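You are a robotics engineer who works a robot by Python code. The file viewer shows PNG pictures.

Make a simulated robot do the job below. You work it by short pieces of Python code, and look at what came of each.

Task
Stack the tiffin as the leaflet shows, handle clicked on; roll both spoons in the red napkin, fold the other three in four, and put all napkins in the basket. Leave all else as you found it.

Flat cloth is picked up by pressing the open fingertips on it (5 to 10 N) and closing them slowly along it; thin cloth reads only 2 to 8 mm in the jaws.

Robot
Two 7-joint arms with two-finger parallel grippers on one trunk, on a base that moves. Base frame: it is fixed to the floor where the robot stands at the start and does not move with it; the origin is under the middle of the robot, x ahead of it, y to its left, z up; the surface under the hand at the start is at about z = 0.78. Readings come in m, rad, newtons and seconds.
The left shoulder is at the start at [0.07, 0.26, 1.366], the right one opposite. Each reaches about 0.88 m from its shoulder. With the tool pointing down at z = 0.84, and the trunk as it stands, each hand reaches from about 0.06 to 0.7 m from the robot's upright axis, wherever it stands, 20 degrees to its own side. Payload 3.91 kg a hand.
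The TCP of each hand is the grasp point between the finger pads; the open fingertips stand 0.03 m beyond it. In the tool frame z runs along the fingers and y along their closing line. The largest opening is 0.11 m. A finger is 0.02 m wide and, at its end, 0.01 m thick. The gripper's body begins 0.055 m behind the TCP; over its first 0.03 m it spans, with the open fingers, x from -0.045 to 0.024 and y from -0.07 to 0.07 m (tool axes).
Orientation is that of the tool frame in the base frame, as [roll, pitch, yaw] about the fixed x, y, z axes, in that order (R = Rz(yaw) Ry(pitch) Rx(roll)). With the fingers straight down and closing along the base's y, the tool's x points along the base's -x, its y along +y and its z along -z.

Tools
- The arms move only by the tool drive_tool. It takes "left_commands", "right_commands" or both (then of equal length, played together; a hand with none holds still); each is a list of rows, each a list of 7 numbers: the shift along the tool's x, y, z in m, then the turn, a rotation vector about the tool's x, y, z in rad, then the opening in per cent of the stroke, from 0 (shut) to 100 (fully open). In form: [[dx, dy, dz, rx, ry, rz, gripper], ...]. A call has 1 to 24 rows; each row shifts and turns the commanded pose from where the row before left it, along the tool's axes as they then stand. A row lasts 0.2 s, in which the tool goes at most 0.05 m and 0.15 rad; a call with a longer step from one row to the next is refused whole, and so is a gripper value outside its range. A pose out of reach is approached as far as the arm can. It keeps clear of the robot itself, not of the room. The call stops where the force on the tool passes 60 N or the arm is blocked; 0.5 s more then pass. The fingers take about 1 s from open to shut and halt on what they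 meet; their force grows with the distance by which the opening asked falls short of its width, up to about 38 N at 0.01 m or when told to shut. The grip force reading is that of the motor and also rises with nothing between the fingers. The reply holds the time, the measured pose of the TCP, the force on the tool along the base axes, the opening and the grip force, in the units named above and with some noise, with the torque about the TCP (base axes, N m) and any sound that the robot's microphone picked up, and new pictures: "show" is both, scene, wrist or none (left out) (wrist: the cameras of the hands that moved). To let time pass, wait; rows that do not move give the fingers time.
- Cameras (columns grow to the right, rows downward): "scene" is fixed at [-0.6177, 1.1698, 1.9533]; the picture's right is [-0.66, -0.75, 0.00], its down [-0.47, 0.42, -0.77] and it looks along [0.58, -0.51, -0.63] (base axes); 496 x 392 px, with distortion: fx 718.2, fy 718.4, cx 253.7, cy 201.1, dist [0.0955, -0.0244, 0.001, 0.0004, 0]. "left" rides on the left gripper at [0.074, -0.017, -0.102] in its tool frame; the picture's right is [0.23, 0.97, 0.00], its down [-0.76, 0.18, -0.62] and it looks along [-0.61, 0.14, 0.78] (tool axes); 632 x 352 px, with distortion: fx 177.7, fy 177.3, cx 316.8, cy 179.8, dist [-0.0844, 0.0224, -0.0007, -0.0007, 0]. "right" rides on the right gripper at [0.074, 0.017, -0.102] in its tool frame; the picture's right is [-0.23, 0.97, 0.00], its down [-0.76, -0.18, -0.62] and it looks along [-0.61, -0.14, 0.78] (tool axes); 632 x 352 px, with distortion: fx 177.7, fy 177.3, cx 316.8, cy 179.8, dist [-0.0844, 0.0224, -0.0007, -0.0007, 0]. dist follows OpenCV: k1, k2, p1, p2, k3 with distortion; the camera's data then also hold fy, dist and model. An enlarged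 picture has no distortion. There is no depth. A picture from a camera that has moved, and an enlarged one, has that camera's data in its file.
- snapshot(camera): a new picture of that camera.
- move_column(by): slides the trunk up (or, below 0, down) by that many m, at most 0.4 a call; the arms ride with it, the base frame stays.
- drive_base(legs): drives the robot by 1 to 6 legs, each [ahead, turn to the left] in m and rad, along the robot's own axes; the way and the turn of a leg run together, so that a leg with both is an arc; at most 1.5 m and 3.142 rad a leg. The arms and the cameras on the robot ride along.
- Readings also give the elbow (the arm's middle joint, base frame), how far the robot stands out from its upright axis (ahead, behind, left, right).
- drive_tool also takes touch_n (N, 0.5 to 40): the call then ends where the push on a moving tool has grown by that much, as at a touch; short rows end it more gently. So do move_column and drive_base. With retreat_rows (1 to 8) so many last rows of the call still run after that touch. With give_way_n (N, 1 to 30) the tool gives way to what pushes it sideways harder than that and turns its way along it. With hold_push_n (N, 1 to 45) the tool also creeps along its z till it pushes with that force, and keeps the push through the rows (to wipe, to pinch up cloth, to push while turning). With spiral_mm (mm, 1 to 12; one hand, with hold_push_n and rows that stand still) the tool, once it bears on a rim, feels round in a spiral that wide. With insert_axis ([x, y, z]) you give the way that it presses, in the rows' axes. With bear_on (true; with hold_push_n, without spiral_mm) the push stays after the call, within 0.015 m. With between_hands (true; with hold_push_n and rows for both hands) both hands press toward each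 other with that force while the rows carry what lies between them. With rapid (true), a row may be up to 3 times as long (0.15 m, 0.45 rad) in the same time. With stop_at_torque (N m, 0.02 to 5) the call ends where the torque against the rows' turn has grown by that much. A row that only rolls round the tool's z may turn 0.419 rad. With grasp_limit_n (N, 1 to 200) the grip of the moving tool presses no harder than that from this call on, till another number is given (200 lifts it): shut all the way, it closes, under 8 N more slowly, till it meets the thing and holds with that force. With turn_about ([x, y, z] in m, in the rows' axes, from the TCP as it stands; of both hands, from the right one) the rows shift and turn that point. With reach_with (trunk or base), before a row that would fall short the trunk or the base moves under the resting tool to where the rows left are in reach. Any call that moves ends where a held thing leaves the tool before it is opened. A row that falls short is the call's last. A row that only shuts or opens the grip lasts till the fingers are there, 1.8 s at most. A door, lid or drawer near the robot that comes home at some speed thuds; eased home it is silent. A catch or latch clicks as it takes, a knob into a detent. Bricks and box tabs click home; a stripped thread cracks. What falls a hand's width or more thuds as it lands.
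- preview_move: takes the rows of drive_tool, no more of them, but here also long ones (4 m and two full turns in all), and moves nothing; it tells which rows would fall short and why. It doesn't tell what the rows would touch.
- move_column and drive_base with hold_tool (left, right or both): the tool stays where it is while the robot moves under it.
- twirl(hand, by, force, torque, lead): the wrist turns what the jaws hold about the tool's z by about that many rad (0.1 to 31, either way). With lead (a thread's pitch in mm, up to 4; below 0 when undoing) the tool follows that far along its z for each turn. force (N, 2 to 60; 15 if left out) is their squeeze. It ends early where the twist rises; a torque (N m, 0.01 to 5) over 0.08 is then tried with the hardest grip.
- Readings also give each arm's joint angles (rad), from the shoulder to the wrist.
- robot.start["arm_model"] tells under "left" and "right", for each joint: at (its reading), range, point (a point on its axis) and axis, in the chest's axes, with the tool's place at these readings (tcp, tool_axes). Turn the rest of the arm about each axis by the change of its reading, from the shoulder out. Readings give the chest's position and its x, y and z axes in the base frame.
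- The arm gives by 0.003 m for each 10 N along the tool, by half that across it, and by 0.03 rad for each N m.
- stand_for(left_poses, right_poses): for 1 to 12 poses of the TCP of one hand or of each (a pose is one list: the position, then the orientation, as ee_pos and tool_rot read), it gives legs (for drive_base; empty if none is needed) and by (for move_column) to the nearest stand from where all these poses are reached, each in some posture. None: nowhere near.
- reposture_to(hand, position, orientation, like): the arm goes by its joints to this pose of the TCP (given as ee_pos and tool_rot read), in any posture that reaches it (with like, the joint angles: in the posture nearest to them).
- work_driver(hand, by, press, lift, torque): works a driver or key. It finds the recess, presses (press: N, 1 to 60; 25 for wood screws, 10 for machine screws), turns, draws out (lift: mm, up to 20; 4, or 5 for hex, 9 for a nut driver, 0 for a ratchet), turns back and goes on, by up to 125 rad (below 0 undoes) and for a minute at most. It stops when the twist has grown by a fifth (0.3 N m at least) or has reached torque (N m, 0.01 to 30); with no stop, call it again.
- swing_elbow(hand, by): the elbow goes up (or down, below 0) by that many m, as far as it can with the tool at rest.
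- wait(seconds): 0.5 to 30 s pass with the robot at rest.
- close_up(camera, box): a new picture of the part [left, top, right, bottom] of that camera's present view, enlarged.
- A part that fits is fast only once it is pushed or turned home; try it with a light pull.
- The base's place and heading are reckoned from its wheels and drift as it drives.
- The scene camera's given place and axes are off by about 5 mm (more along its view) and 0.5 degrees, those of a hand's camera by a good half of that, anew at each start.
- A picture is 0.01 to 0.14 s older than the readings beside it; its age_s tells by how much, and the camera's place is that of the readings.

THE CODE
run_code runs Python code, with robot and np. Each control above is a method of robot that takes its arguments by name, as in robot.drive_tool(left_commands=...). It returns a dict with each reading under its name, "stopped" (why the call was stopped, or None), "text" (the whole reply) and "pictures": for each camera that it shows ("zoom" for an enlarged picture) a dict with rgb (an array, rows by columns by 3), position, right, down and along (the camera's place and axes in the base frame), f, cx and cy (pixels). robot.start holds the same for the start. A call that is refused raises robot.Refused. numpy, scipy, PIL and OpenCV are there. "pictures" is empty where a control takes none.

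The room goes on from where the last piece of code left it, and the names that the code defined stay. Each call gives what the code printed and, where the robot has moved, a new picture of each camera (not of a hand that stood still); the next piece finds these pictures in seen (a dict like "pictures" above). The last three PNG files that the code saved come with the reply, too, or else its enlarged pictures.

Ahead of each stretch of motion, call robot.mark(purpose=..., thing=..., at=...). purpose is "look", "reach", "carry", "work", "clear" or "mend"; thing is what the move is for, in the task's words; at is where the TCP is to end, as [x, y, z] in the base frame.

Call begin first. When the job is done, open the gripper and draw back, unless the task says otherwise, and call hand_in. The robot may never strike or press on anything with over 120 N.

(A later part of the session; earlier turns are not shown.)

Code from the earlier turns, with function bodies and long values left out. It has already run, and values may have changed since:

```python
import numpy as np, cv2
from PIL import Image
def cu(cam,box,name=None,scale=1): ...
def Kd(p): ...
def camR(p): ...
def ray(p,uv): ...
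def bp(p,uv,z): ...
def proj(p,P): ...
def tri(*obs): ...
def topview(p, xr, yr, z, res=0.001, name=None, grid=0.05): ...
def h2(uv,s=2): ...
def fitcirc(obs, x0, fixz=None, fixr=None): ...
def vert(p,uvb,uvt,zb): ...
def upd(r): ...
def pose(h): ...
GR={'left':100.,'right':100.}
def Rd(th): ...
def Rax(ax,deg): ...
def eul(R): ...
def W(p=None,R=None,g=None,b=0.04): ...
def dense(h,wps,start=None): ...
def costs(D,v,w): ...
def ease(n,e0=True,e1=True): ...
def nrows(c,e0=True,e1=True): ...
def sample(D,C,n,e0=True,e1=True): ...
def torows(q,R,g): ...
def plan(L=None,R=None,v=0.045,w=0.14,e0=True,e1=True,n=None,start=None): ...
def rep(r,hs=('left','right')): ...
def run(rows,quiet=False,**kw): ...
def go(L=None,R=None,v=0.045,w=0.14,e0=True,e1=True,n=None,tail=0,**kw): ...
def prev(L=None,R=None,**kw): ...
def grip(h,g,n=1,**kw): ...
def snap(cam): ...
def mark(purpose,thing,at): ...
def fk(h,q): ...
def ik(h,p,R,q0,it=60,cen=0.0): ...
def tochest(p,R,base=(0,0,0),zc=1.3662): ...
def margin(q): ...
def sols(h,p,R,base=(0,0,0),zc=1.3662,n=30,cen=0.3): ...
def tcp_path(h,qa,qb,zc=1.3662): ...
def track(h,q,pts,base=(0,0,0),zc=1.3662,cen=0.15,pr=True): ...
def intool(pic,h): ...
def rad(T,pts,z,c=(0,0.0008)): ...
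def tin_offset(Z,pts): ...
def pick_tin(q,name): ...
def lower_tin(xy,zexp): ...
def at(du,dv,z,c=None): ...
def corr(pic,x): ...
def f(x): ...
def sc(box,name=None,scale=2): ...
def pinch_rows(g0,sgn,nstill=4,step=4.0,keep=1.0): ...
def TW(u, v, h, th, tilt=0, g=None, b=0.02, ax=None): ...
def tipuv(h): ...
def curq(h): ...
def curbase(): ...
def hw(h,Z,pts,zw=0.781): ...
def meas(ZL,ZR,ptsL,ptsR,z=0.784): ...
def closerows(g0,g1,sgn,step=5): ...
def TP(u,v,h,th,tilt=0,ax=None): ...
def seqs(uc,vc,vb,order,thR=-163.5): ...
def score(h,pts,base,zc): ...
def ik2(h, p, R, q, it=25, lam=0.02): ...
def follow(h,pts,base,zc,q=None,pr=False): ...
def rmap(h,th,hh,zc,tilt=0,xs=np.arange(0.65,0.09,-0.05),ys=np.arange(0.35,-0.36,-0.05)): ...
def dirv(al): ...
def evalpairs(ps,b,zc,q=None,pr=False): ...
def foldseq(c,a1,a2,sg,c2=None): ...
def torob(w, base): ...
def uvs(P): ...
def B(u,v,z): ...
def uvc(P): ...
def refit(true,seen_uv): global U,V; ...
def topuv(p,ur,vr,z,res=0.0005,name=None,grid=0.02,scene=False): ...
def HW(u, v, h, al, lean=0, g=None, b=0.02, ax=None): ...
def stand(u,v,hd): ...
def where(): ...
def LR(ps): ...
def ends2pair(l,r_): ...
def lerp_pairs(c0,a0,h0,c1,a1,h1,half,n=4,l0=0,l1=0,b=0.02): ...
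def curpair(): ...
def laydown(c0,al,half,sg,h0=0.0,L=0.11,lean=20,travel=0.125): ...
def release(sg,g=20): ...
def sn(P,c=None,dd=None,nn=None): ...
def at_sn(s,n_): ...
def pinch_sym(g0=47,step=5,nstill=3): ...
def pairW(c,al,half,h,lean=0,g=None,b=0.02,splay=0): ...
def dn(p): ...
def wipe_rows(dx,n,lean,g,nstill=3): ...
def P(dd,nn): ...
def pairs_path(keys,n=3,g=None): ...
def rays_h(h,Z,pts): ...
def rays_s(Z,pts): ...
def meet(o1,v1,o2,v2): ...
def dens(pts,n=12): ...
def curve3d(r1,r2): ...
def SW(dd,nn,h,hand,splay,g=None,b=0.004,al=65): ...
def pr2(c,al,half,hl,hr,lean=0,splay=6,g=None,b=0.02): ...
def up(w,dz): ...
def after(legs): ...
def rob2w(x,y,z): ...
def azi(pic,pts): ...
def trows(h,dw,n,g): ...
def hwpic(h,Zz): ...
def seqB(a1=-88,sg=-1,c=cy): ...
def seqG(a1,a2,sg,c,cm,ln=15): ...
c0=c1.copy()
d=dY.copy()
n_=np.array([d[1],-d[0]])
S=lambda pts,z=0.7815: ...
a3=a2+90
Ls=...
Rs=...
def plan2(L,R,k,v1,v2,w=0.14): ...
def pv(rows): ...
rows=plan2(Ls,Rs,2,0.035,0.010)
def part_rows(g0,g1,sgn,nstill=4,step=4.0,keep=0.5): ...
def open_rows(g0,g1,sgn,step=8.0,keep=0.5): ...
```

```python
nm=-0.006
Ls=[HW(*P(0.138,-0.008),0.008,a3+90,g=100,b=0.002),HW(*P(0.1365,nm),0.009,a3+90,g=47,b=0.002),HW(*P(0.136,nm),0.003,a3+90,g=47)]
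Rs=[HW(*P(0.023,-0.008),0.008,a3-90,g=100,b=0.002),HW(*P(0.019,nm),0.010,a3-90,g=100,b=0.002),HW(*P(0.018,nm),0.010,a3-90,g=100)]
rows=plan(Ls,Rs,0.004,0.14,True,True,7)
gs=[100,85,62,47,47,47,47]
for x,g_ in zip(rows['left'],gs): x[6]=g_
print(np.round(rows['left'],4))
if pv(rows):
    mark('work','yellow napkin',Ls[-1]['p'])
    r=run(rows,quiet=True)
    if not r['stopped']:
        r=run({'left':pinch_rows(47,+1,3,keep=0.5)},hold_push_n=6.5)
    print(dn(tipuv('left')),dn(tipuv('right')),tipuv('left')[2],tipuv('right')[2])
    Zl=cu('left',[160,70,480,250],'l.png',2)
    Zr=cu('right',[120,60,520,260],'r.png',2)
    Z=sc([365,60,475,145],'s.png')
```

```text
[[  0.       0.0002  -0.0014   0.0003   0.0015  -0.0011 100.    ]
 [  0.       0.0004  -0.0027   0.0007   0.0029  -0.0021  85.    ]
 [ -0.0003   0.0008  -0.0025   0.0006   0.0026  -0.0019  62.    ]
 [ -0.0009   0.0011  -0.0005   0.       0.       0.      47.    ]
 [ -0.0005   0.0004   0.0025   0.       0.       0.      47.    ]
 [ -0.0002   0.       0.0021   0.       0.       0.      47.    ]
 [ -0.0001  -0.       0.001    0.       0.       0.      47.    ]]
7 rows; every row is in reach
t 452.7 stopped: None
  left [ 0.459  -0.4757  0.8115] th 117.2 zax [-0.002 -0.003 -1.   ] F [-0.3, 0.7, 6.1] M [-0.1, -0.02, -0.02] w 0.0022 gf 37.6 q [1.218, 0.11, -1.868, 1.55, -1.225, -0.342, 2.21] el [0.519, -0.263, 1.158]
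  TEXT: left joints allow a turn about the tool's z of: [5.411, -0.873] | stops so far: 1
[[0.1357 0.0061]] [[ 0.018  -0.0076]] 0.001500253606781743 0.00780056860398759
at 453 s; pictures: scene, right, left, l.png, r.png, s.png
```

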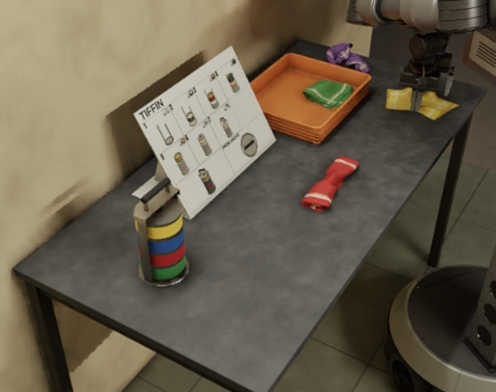

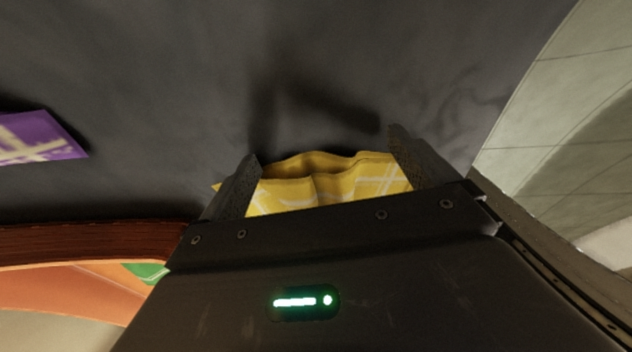

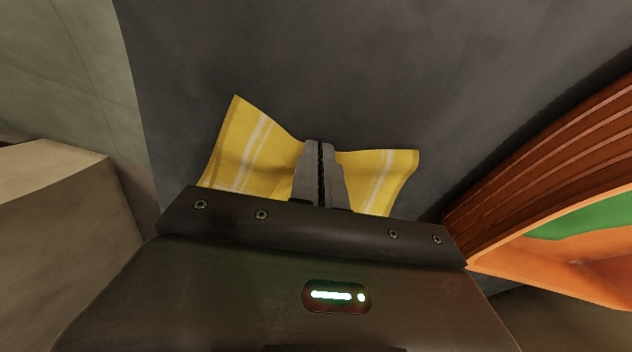

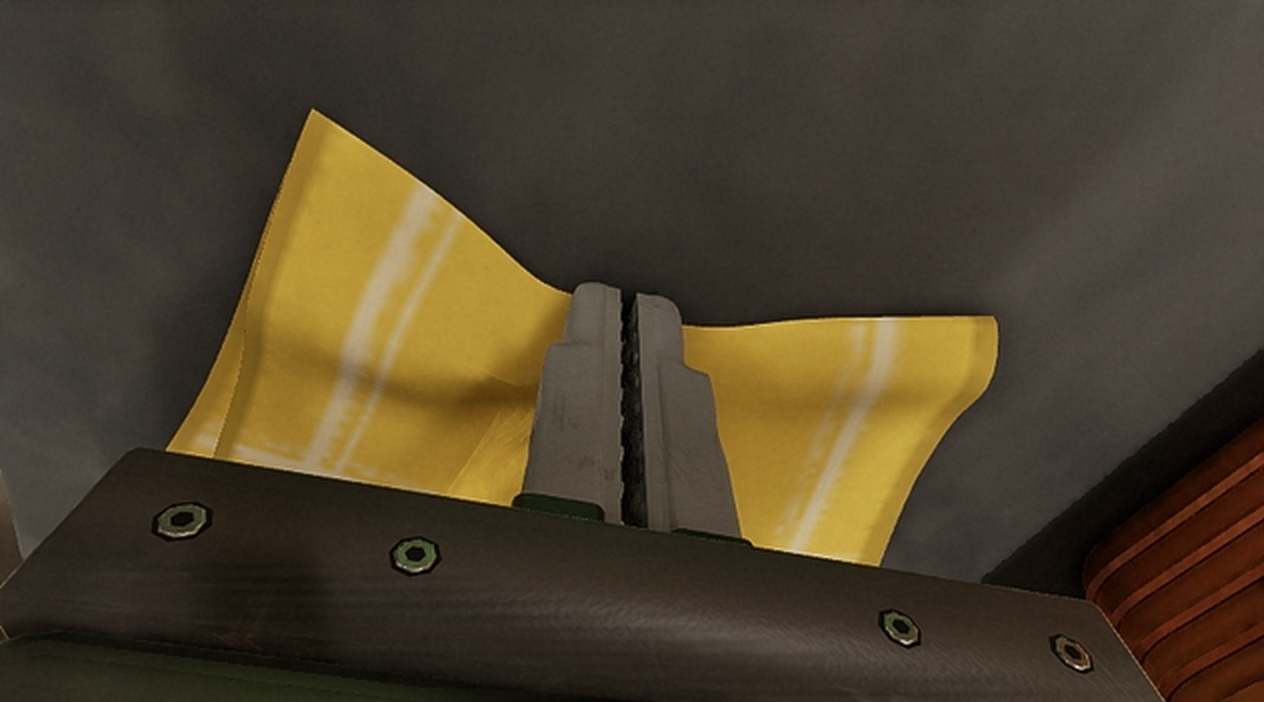

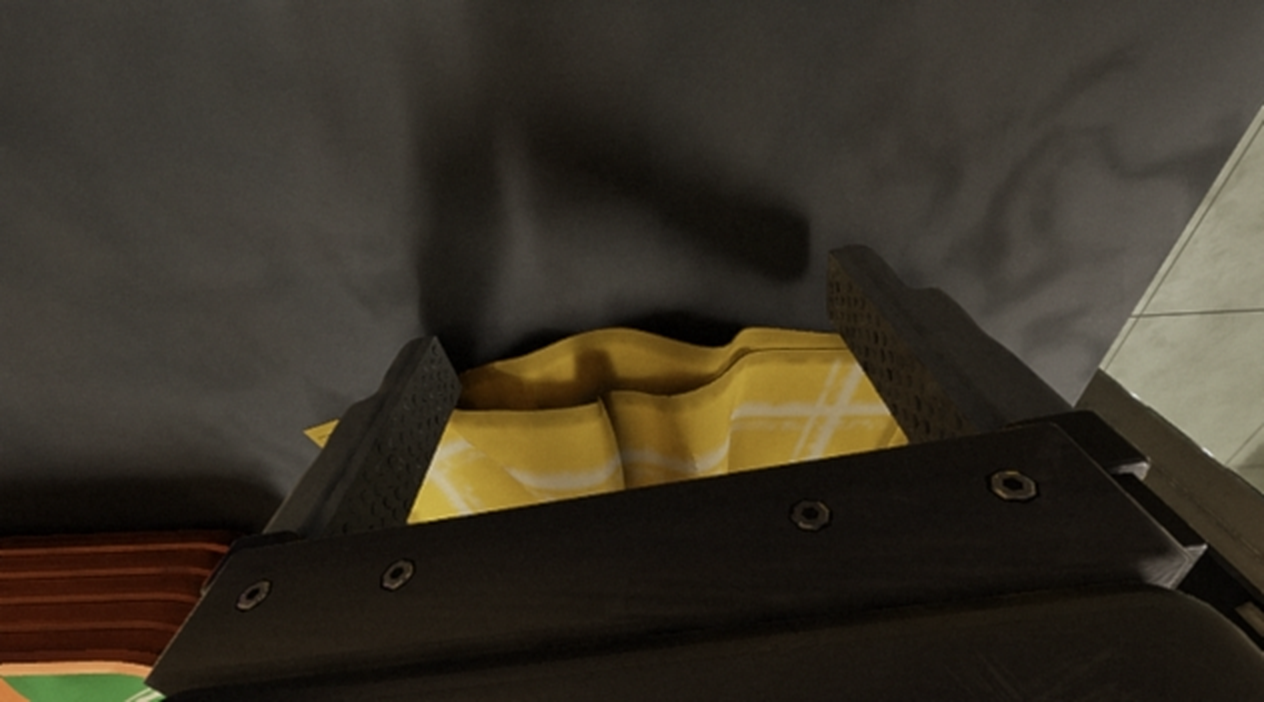

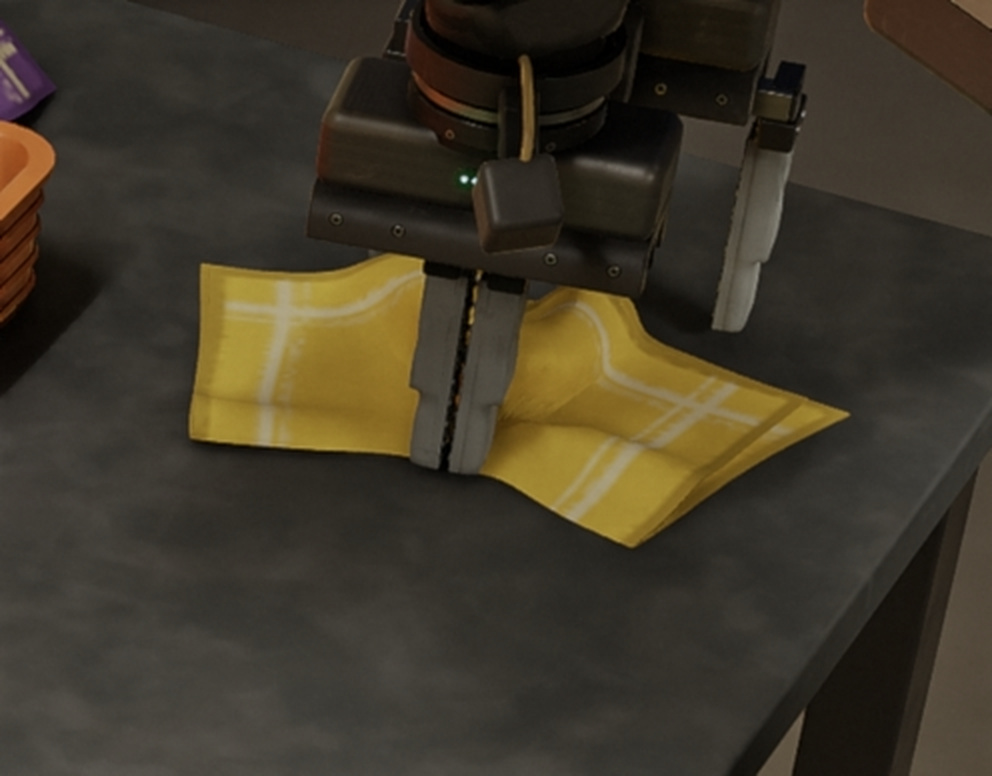

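```python
def SW(dd,nn,h,hand,splay,g=None,b=0.004,al=None):
    return pairW(P(dd,nn),a3 if al is None else al,0.0,h,0,g,b,splay)[0 if hand=='left' else 1]
Ls=[SW(0.136,0.006,0.012,'left',3,0),SW(0.134,0.004,0.042,'left',8,0)]
rows=plan(Ls,None,0.012,0.14,True,True,None)
if pv(rows):
    r=run(rows,quiet=True)
    print(dn(tipuv('left')),tipuv('left')[2])
    Zl=cu('left',[160,70,480,250],'l.png',2)
    Zr=cu('right',[200,100,440,235],'r.png',2)
    Z=sc([365,60,475,145],'s.png')
```

```text
5 rows; every row is in reach
[[0.1345 0.0042]] 0.04005704955325429
at 454 s; pictures: scene, left, l.png, r.png, s.png
```

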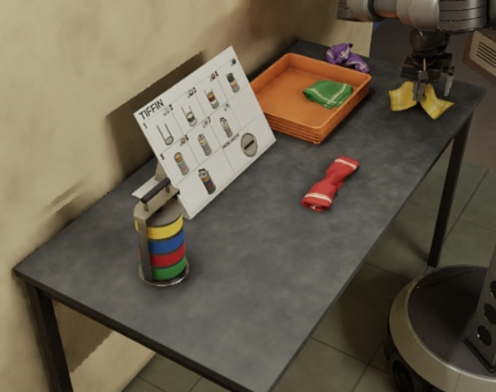

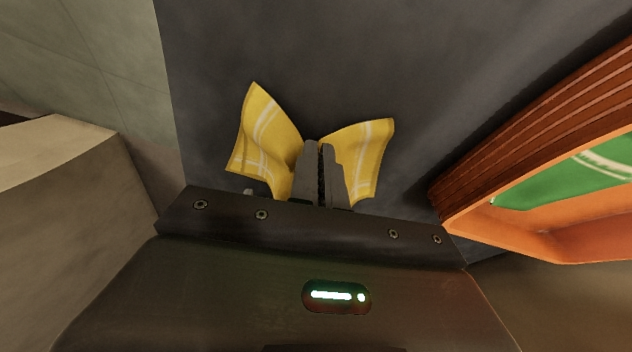

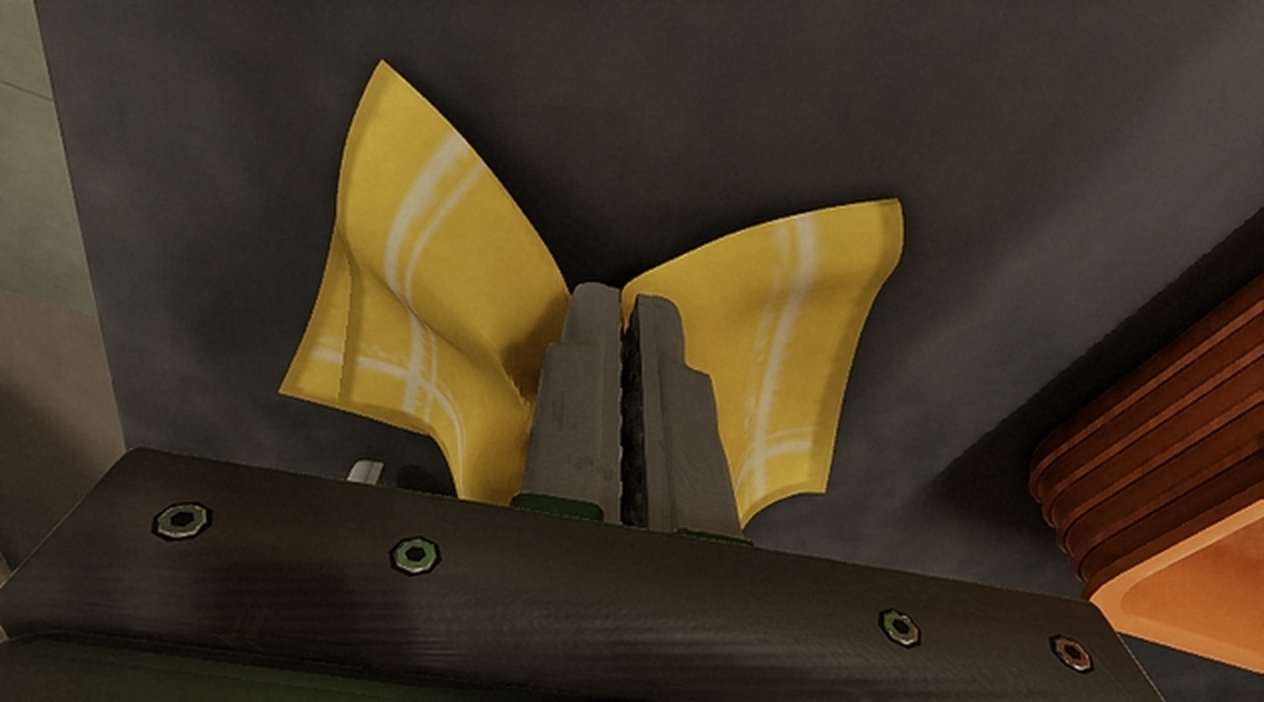

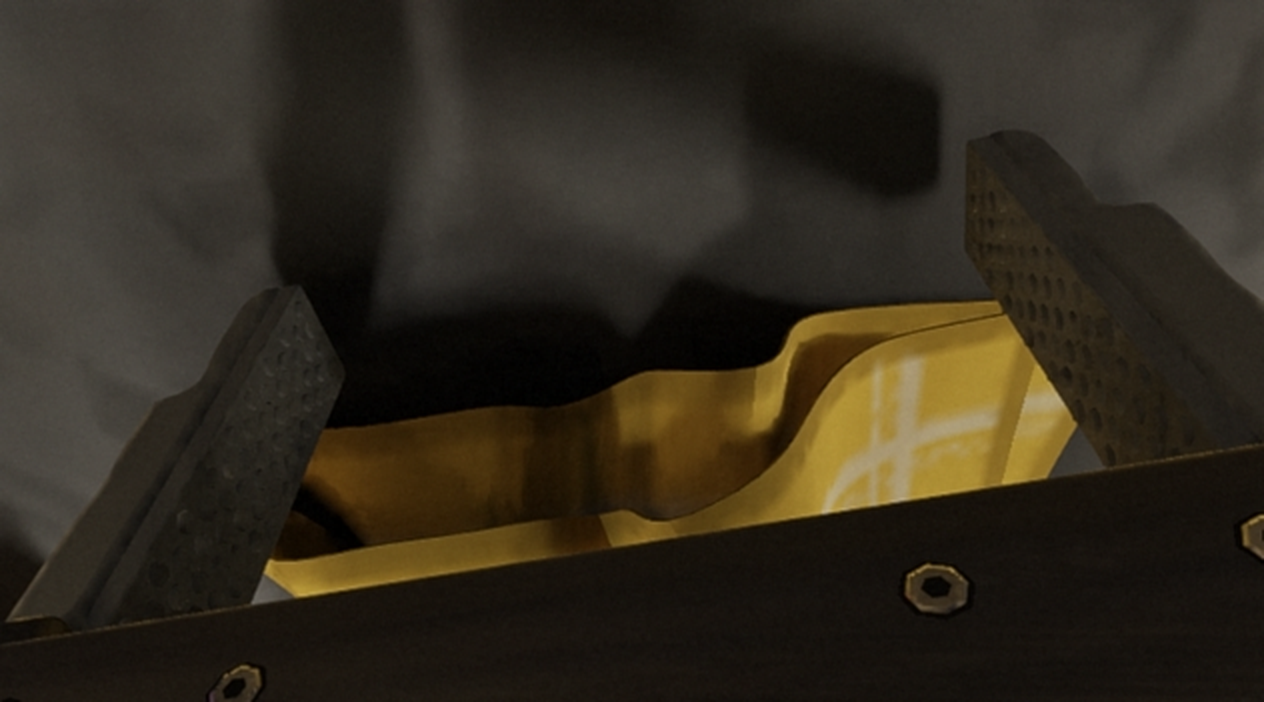

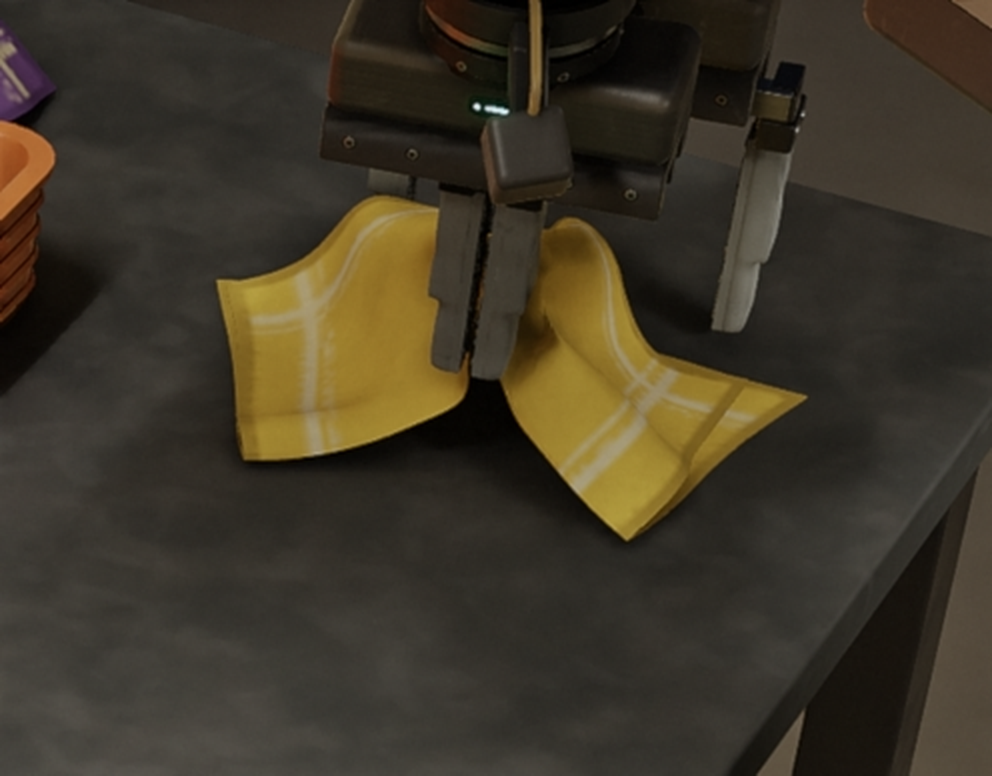

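```python
lowA=[(330,428),(420,420),(500,406),(560,406),(610,388),(650,371),(720,370),(765,362),(790,335),(815,313),(900,306),(1000,301)]
topA=[(275,560),(400,543),(520,524),(620,510),(660,520),(720,500),(780,458),(820,400),(860,355),(920,333),(1000,316)]
RA_low=rays_h('right',Zr,dens(lowA,10)); RA_top=rays_h('right',Zr,dens(topA,10))
print('corners',dn(uvs(bp(Z,h2([(217,279),(742,377),(806,396),(243,460),(627,541)]),0.7825))).tolist())
Rs=[SW(0.022,0.0,0.018,'right',13,92)]
rows=plan(None,Rs,0.015,0.1,True,True,None)
if pv(rows):
    mark('reach','yellow napkin',Rs[-1]['p'])
    r=run(rows,quiet=True)
    print(dn(tipuv('right')),tipuv('right')[2])
    Zr=cu('right',[200,100,440,235],'r.png',2)
```

```text
corners [[0.0491, 0.1069], [0.0455, -0.0771], [0.0498, -0.0998], [0.1647, 0.0702], [0.1662, -0.0604]]
4 rows; every row is in reach
[[0.0217 0.0002]] 0.017543037715914367
at 456 s; pictures: scene, right, r.png
```

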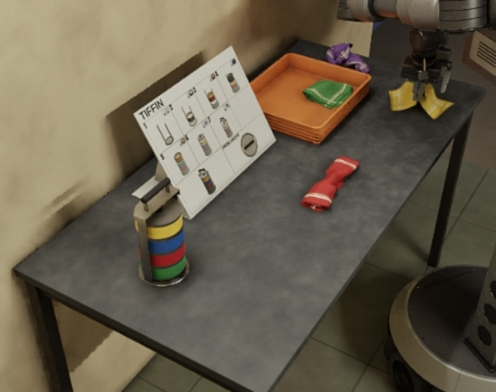

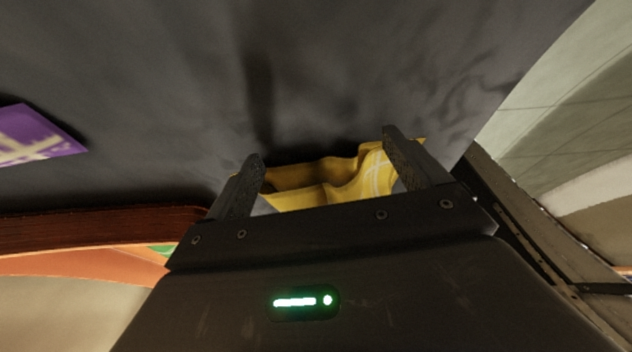

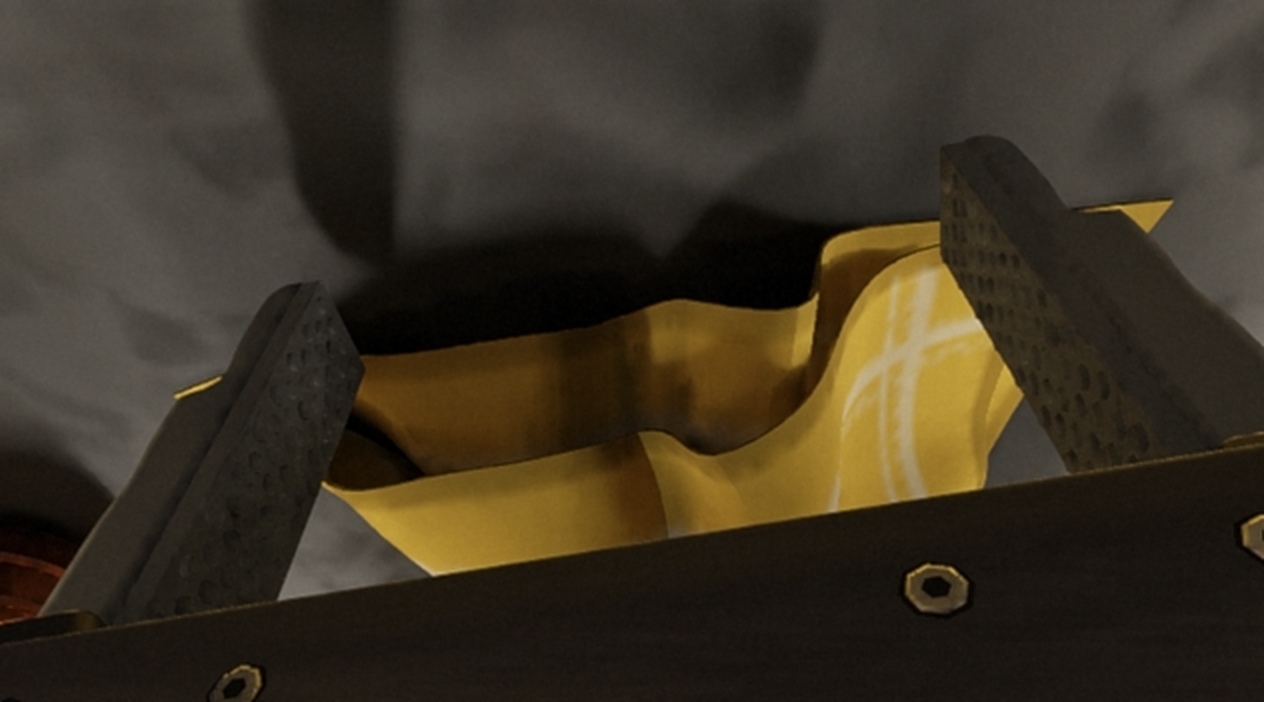

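```python
lowB=[(365,355),(450,348),(520,338),(580,328),(635,313),(678,299),(740,307),(800,308),(817,290),(822,250),(850,231),(935,221)]
topB=[(325,484),(365,489),(430,475),(520,462),(600,443),(645,431),(680,440),(715,455),(770,432),(820,385),(850,310),(890,265),(935,246)]
for nm_,pts,RA in (('low',lowB,RA_low),('top',topB,RA_top)):
    C=curve3d(rays_h('right',Zr,pts),RA)
    print(nm_); print(np.c_[dn(C),C[:,2]-0.78,C[:,3]].round(4))
print(RA_low[0],rays_h('right',Zr,[(0,0)])[0])
```

```text
low
[[ 0.0381  0.0575  0.0069 -0.0007]
 [ 0.0363  0.0388  0.0117  0.0001]
 [ 0.0356  0.0243  0.0134 -0.0004]
 [ 0.0419  0.0142  0.0076 -0.0001]
 [ 0.0403  0.0028  0.0081 -0.0002]
 [ 0.0358 -0.006   0.0114  0.    ]
 [ 0.0293 -0.0168  0.023  -0.0003]
 [ 0.0232 -0.0255  0.032   0.0002]
 [ 0.023  -0.0288  0.029   0.    ]
 [ 0.0376 -0.0339  0.0043 -0.0001]
 [ 0.037  -0.0395  0.0014  0.0005]
 [ 0.0398 -0.0553  0.0004  0.0008]]
top
[[ 0.0515  0.0696  0.0268 -0.0009]
 [ 0.0387  0.0537  0.0401  0.0003]
 [ 0.0437  0.0438  0.0356 -0.0001]
 [ 0.0434  0.0263  0.0365 -0.0005]
 [ 0.0485  0.0126  0.0315 -0.0003]
 [ 0.0532  0.0048  0.0269 -0.0001]
 [ 0.0492 -0.0021  0.0336 -0.0002]
 [ 0.0363 -0.0085  0.0475 -0.0003]
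 [ 0.0351 -0.0177  0.0458 -0.0004]
 [ 0.035  -0.0271  0.0383 -0.0004]
 [ 0.0472 -0.0373  0.0117 -0.    ]
 [ 0.0482 -0.0475  0.0008 -0.0002]
 [ 0.0487 -0.0572 -0.0024 -0.0004]]
[ 0.3268 -0.7769  0.9186] [ 0.3382 -0.7979  0.91  ]
at 456 s; pictures: none, as the robot has not moved
```

```python
Ls=[SW(0.136,0.006,0.014,'left',3,0),SW(0.136,0.006,0.0025,'left',0,0)]
Rs=[SW(0.015,-0.003,0.022,'right',9,92),SW(0.008,-0.006,0.022,'right',4,92)]
rows=plan(Ls,Rs,0.013,0.1,True,True,None)
if pv(rows):
    mark('mend','yellow napkin',Ls[-1]['p'])
    r=run(rows,quiet=True)
    if not r['stopped']:
        r=run({'left':[[0,0,0,0,0,0,0]]+open_rows(0,88,+1,step=8,keep=0.3)},hold_push_n=5)
    print(dn(tipuv('left')),tipuv('left')[2])
    Zl=cu('left',[120,60,520,260],'l.png',2)
    Zr=cu('right',[120,60,520,260],'r.png',2)
    Z=sc([365,60,475,145],'s.png')
```

```text
5 rows; every row is in reach
t 459.8 stopped: None
  left [ 0.4468 -0.4818  0.8113] th 117.6 zax [ 0.006 -0.008 -1.   ] F [0.9, 1.2, 4.5] M [-0.15, 0.02, 0.01] w 0.0968 gf 0.0 q [1.197, 0.094, -1.848, 1.571, -1.248, -0.379, 2.251] el [0.514, -0.269, 1.152]
  TEXT: left joints allow a turn about the tool's z of: [5.585, -0.873] | stops so far: 1
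[[ 0.1356 -0.0074]] 0.001301538033771421
at 460 s; pictures: scene, right, left, l.png, r.png, s.png
```

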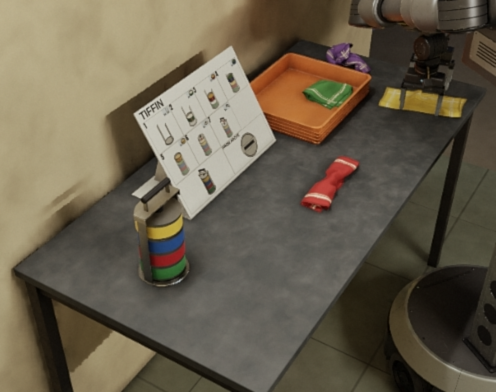

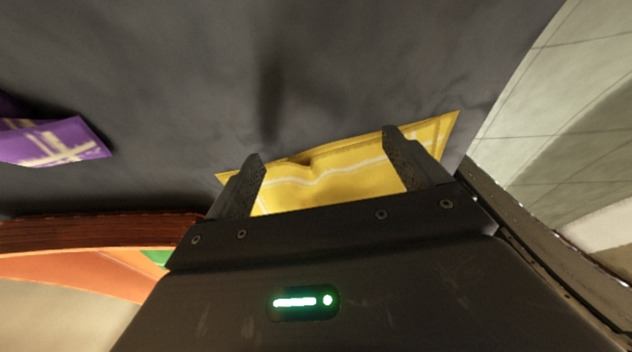

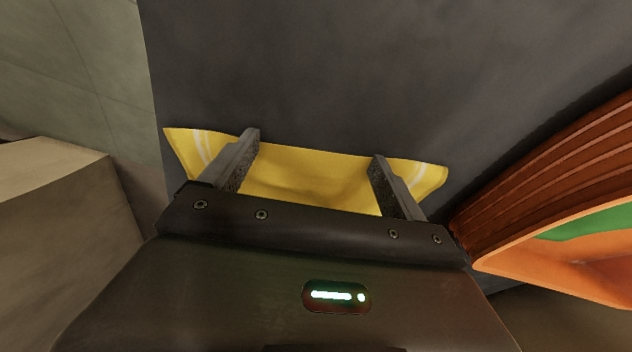

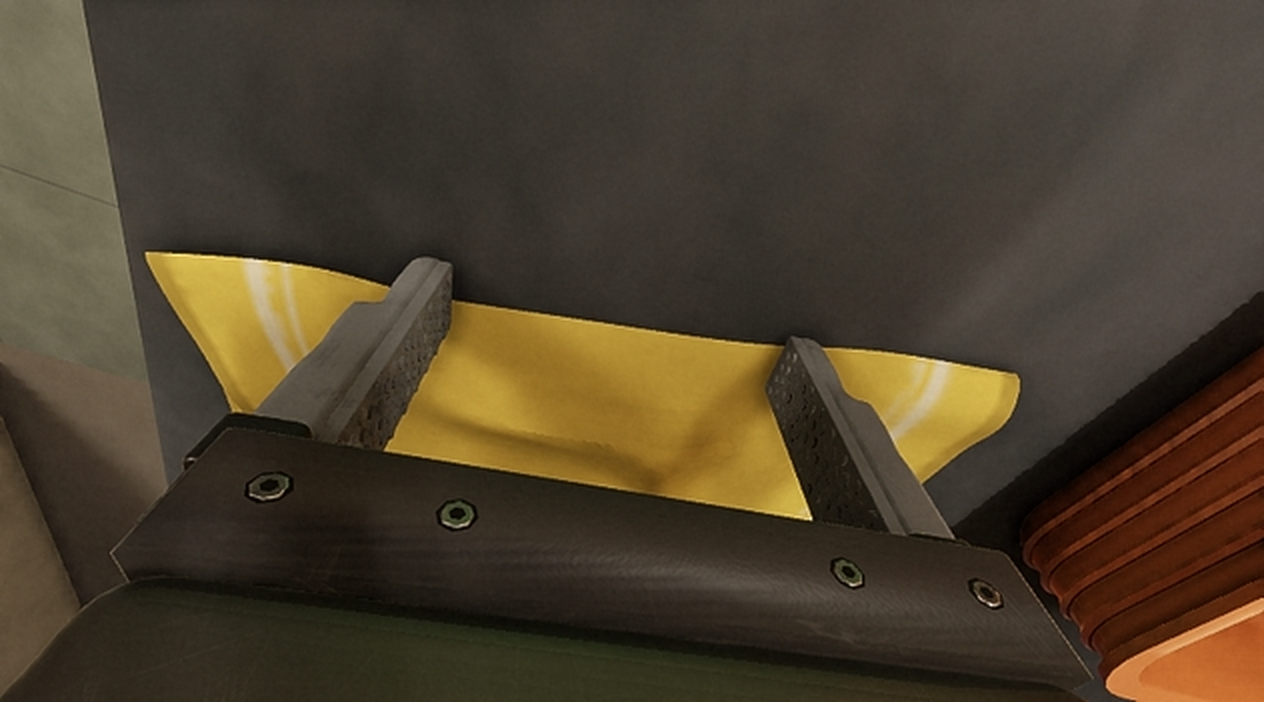

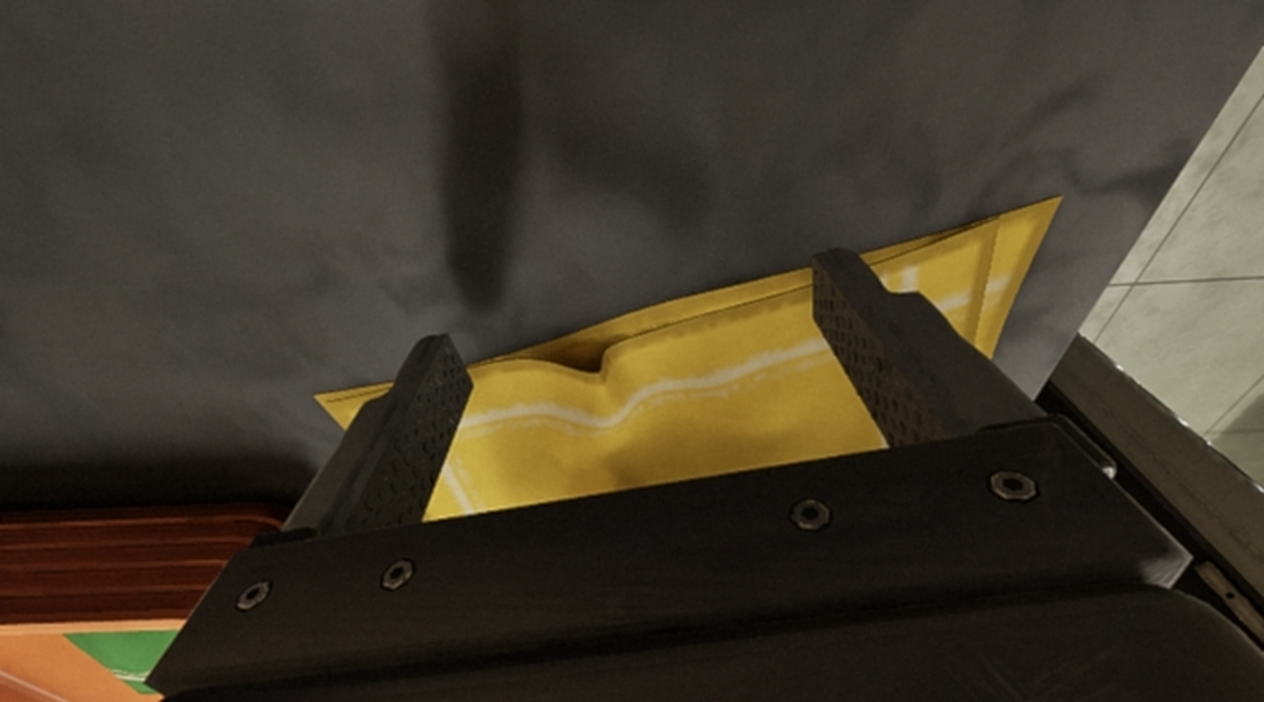

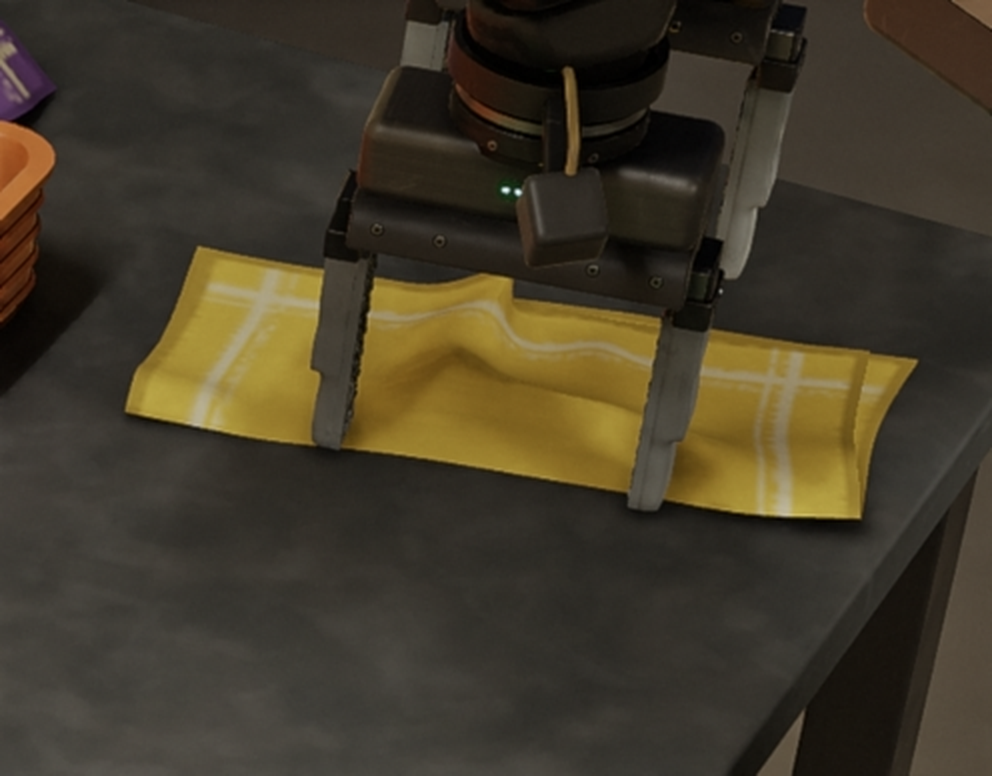

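```python
import inspect, time
Zs=sc([365,60,475,145],'a.png')
Zr=snap('right'); Image.fromarray(Zr['rgb']).resize((1264,704),Image.LANCZOS).save('b.png')
Zl=snap('left'); Image.fromarray(Zl['rgb']).resize((1264,704),Image.LANCZOS).save('c.png')
print(c0,d,n_,a3,GR, tipuv('left'),tipuv('right'))
```

```text
[ 0.338  -0.7189] [-0.1736  0.9848] [0.9848 0.1736] 10 {'left': 88, 'right': 92.0} [ 0.3072 -0.5866  0.0013] [ 0.3306 -0.7114  0.0223]
at 460 s; pictures: a.png, b.png, c.png
```

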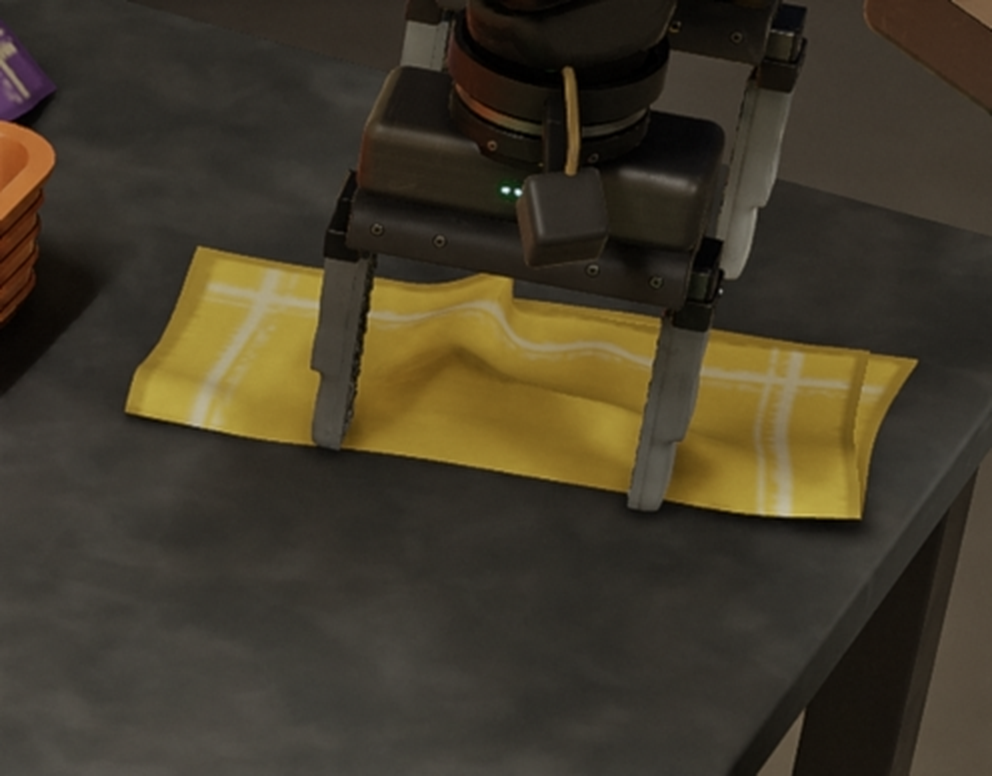

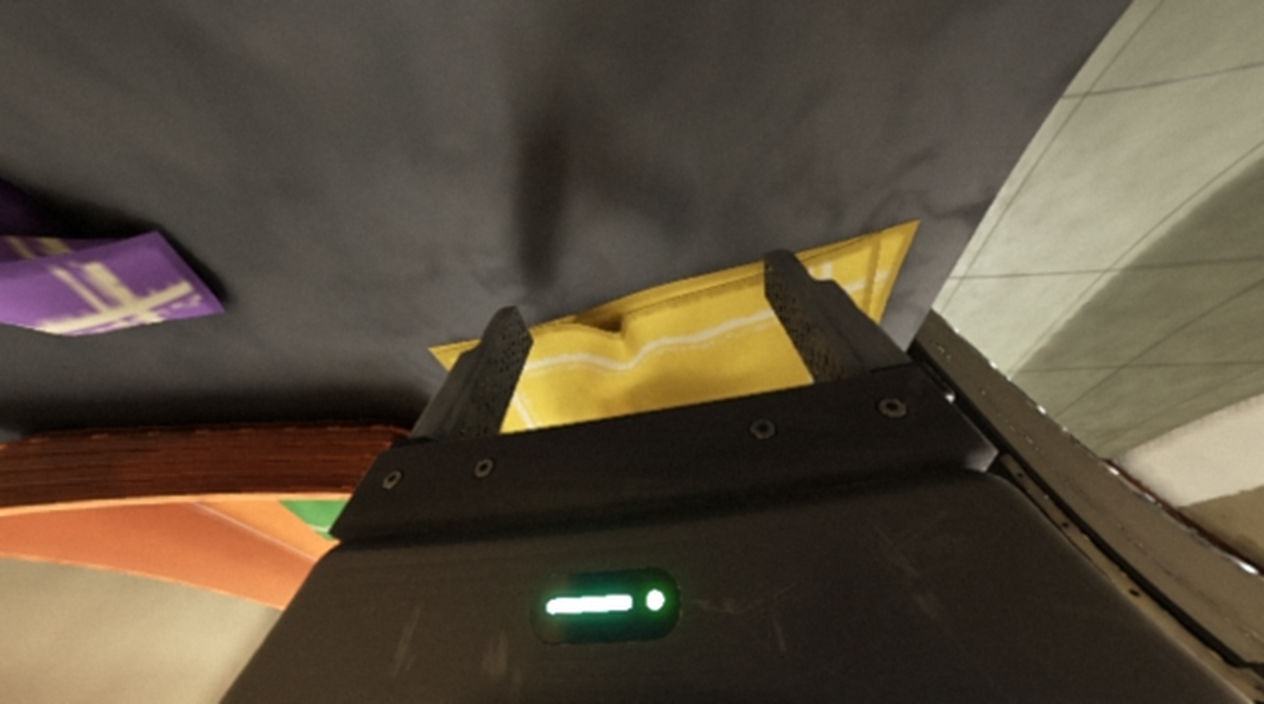

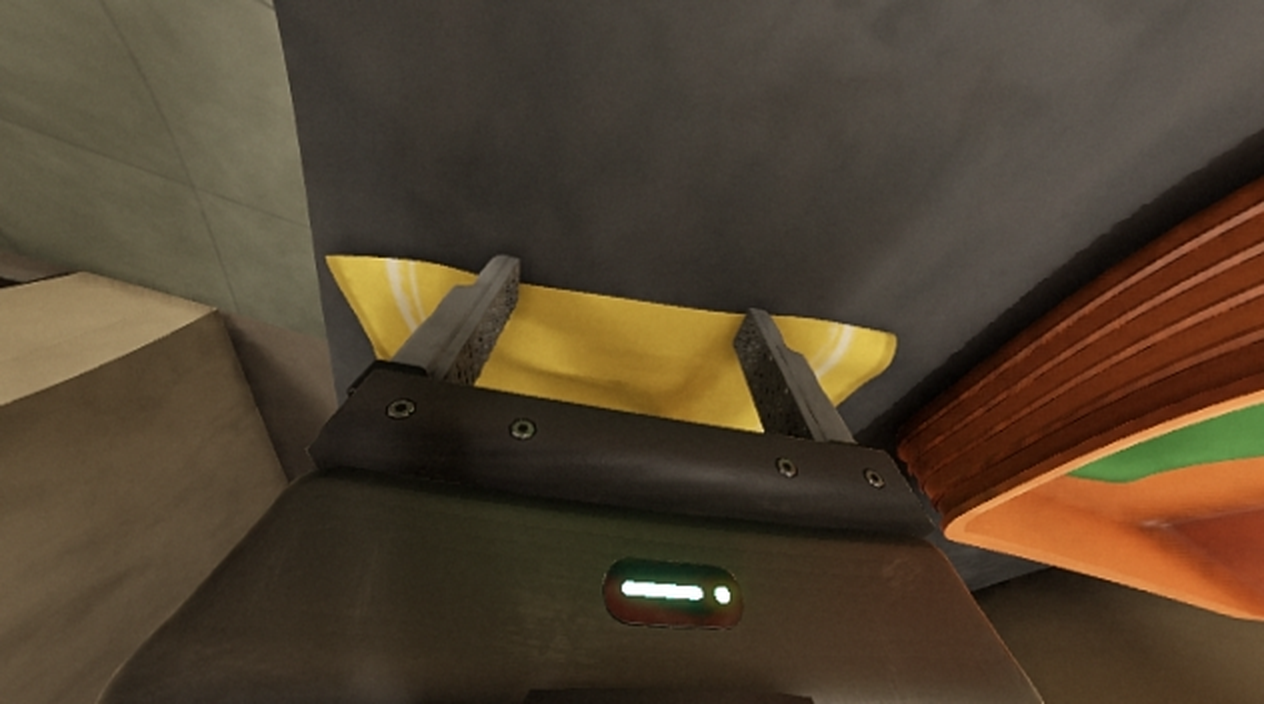

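```python
pts=[(126,412),(861,519),(198,247),(918,360),(868,350),(513,277),(513,297),(330,447),(645,509)]
print(dn(uvs(bp(Zs,h2(pts),0.782))))
print('left cam',dn(hw('left',Zl,[(326,256),(893,333),(640,303)],0.782)))
print('right cam',dn(hw('right',Zr,[(429,349),(919,220),(700,282),(620,318)],0.782)))
print(dn(tipuv('left')),dn(tipuv('right')))
```

```text
[[ 0.1485  0.1147]
 [ 0.1217 -0.1304]
 [ 0.0287  0.1186]
 [ 0.0098 -0.1318]
 [ 0.0096 -0.1145]
 [ 0.0069  0.0103]
 [ 0.0207  0.0075]
 [ 0.1443  0.0448]
 [ 0.143  -0.0621]]
left cam [[ 0.1299 -0.1332]
 [ 0.151   0.1115]
 [ 0.1375 -0.0056]]
right cam [[ 0.0238  0.1172]
 [ 0.0071 -0.1297]
 [ 0.0171 -0.0328]
 [ 0.0286  0.0089]]
[[ 0.1356 -0.0074]] [[ 0.0087 -0.006 ]]
at 460 s; pictures: none, as the robot has not moved
```

```python
c0=P(0.016,-0.0055); a3=14
d=np.array([-np.sin(np.radians(a3)),np.cos(np.radians(a3))]); n_=np.array([np.cos(np.radians(a3)),np.sin(np.radians(a3))])
print(c0,dn(hw('left',Zl,[(326,256),(893,333),(640,303)],0.782)),dn(hw('right',Zr,[(429,349),(919,220),(700,282)],0.782)),dn(tipuv('left')),dn(tipuv('right')))
L=[SW(0.1195,0.002,0.022,'left',0,88,0.006),SW(0.1195,0.001,0.034,'left',0,62,0.006),SW(0.1195,0.001,0.024,'left',0,47,0.004),SW(0.1195,0.001,0.0035,'left',0,47)]
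R=[SW(-0.004,0.0,0.022,'right',3,92)]
rows=plan(L,R,v=0.011); print(np.array(rows['left'])[:,[2,6]].round(4).T); pv(rows)
```

```text
[ 0.3298 -0.7041] [[ 0.1225 -0.1194]
 [ 0.1265  0.1262]
 [ 0.1212  0.0083]] [[-0.0008  0.123 ]
 [-0.0003 -0.1245]
 [ 0.003  -0.0271]] [[0.1195 0.0064]] [[-0.0073 -0.0011]]
[[-0.0042 -0.008  -0.0094 -0.0086  0.0093  0.0096  0.0062  0.0029]
 [88.     88.     85.0031 61.5204 47.     47.     47.     47.    ]]
8 rows; every row is in reach
at 460 s; pictures: scene
```

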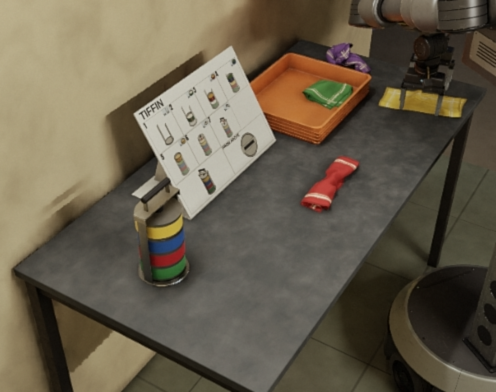

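```python
L=[SW(0.1195,0.005,0.022,'left',0,88,0.006),SW(0.1195,0.003,0.038,'left',0,55,0.006),SW(0.1195,0.003,0.028,'left',0,47,0.004),SW(0.1195,0.003,0.0035,'left',0,47)]
R=[SW(-0.004,0.0,0.022,'right',3,92)]
rows=plan(L,R,v=0.008)
mark('reach','yellow napkin',L[-1]['p']); r=run(rows)
Zs=sc([365,60,475,145],'a.png')
```

```text
t 462.4 stopped: None
  left [ 0.4433 -0.484   0.812 ] th 120.8 zax [-0.002  0.001 -1.   ] F [0.0, 1.0, 0.2] M [-0.14, -0.02, 0.01] w 0.0518 gf 0.0 q [1.241, 0.066, -1.923, 1.574, -1.196, -0.328, 2.344] el [0.517, -0.279, 1.166]
  right [ 0.5065 -0.5931  0.8317] th -58.7 zax [-0.027  0.038 -0.999] F [0.2, -0.3, -0.3] M [0.03, 0.01, -0.02] w 0.1019 gf 0.2 q [1.44, -0.007, -2.173, 1.309, -0.937, 0.061, 0.517] el [0.388, -0.75, 1.232]
  TEXT: left joints allow a turn about the tool's z of: [5.585, -0.698] | right joints allow a turn about the tool's z of: [2.443, -2.967] | stops so far: 1
at 462 s; pictures: scene, right, left, a.png
```

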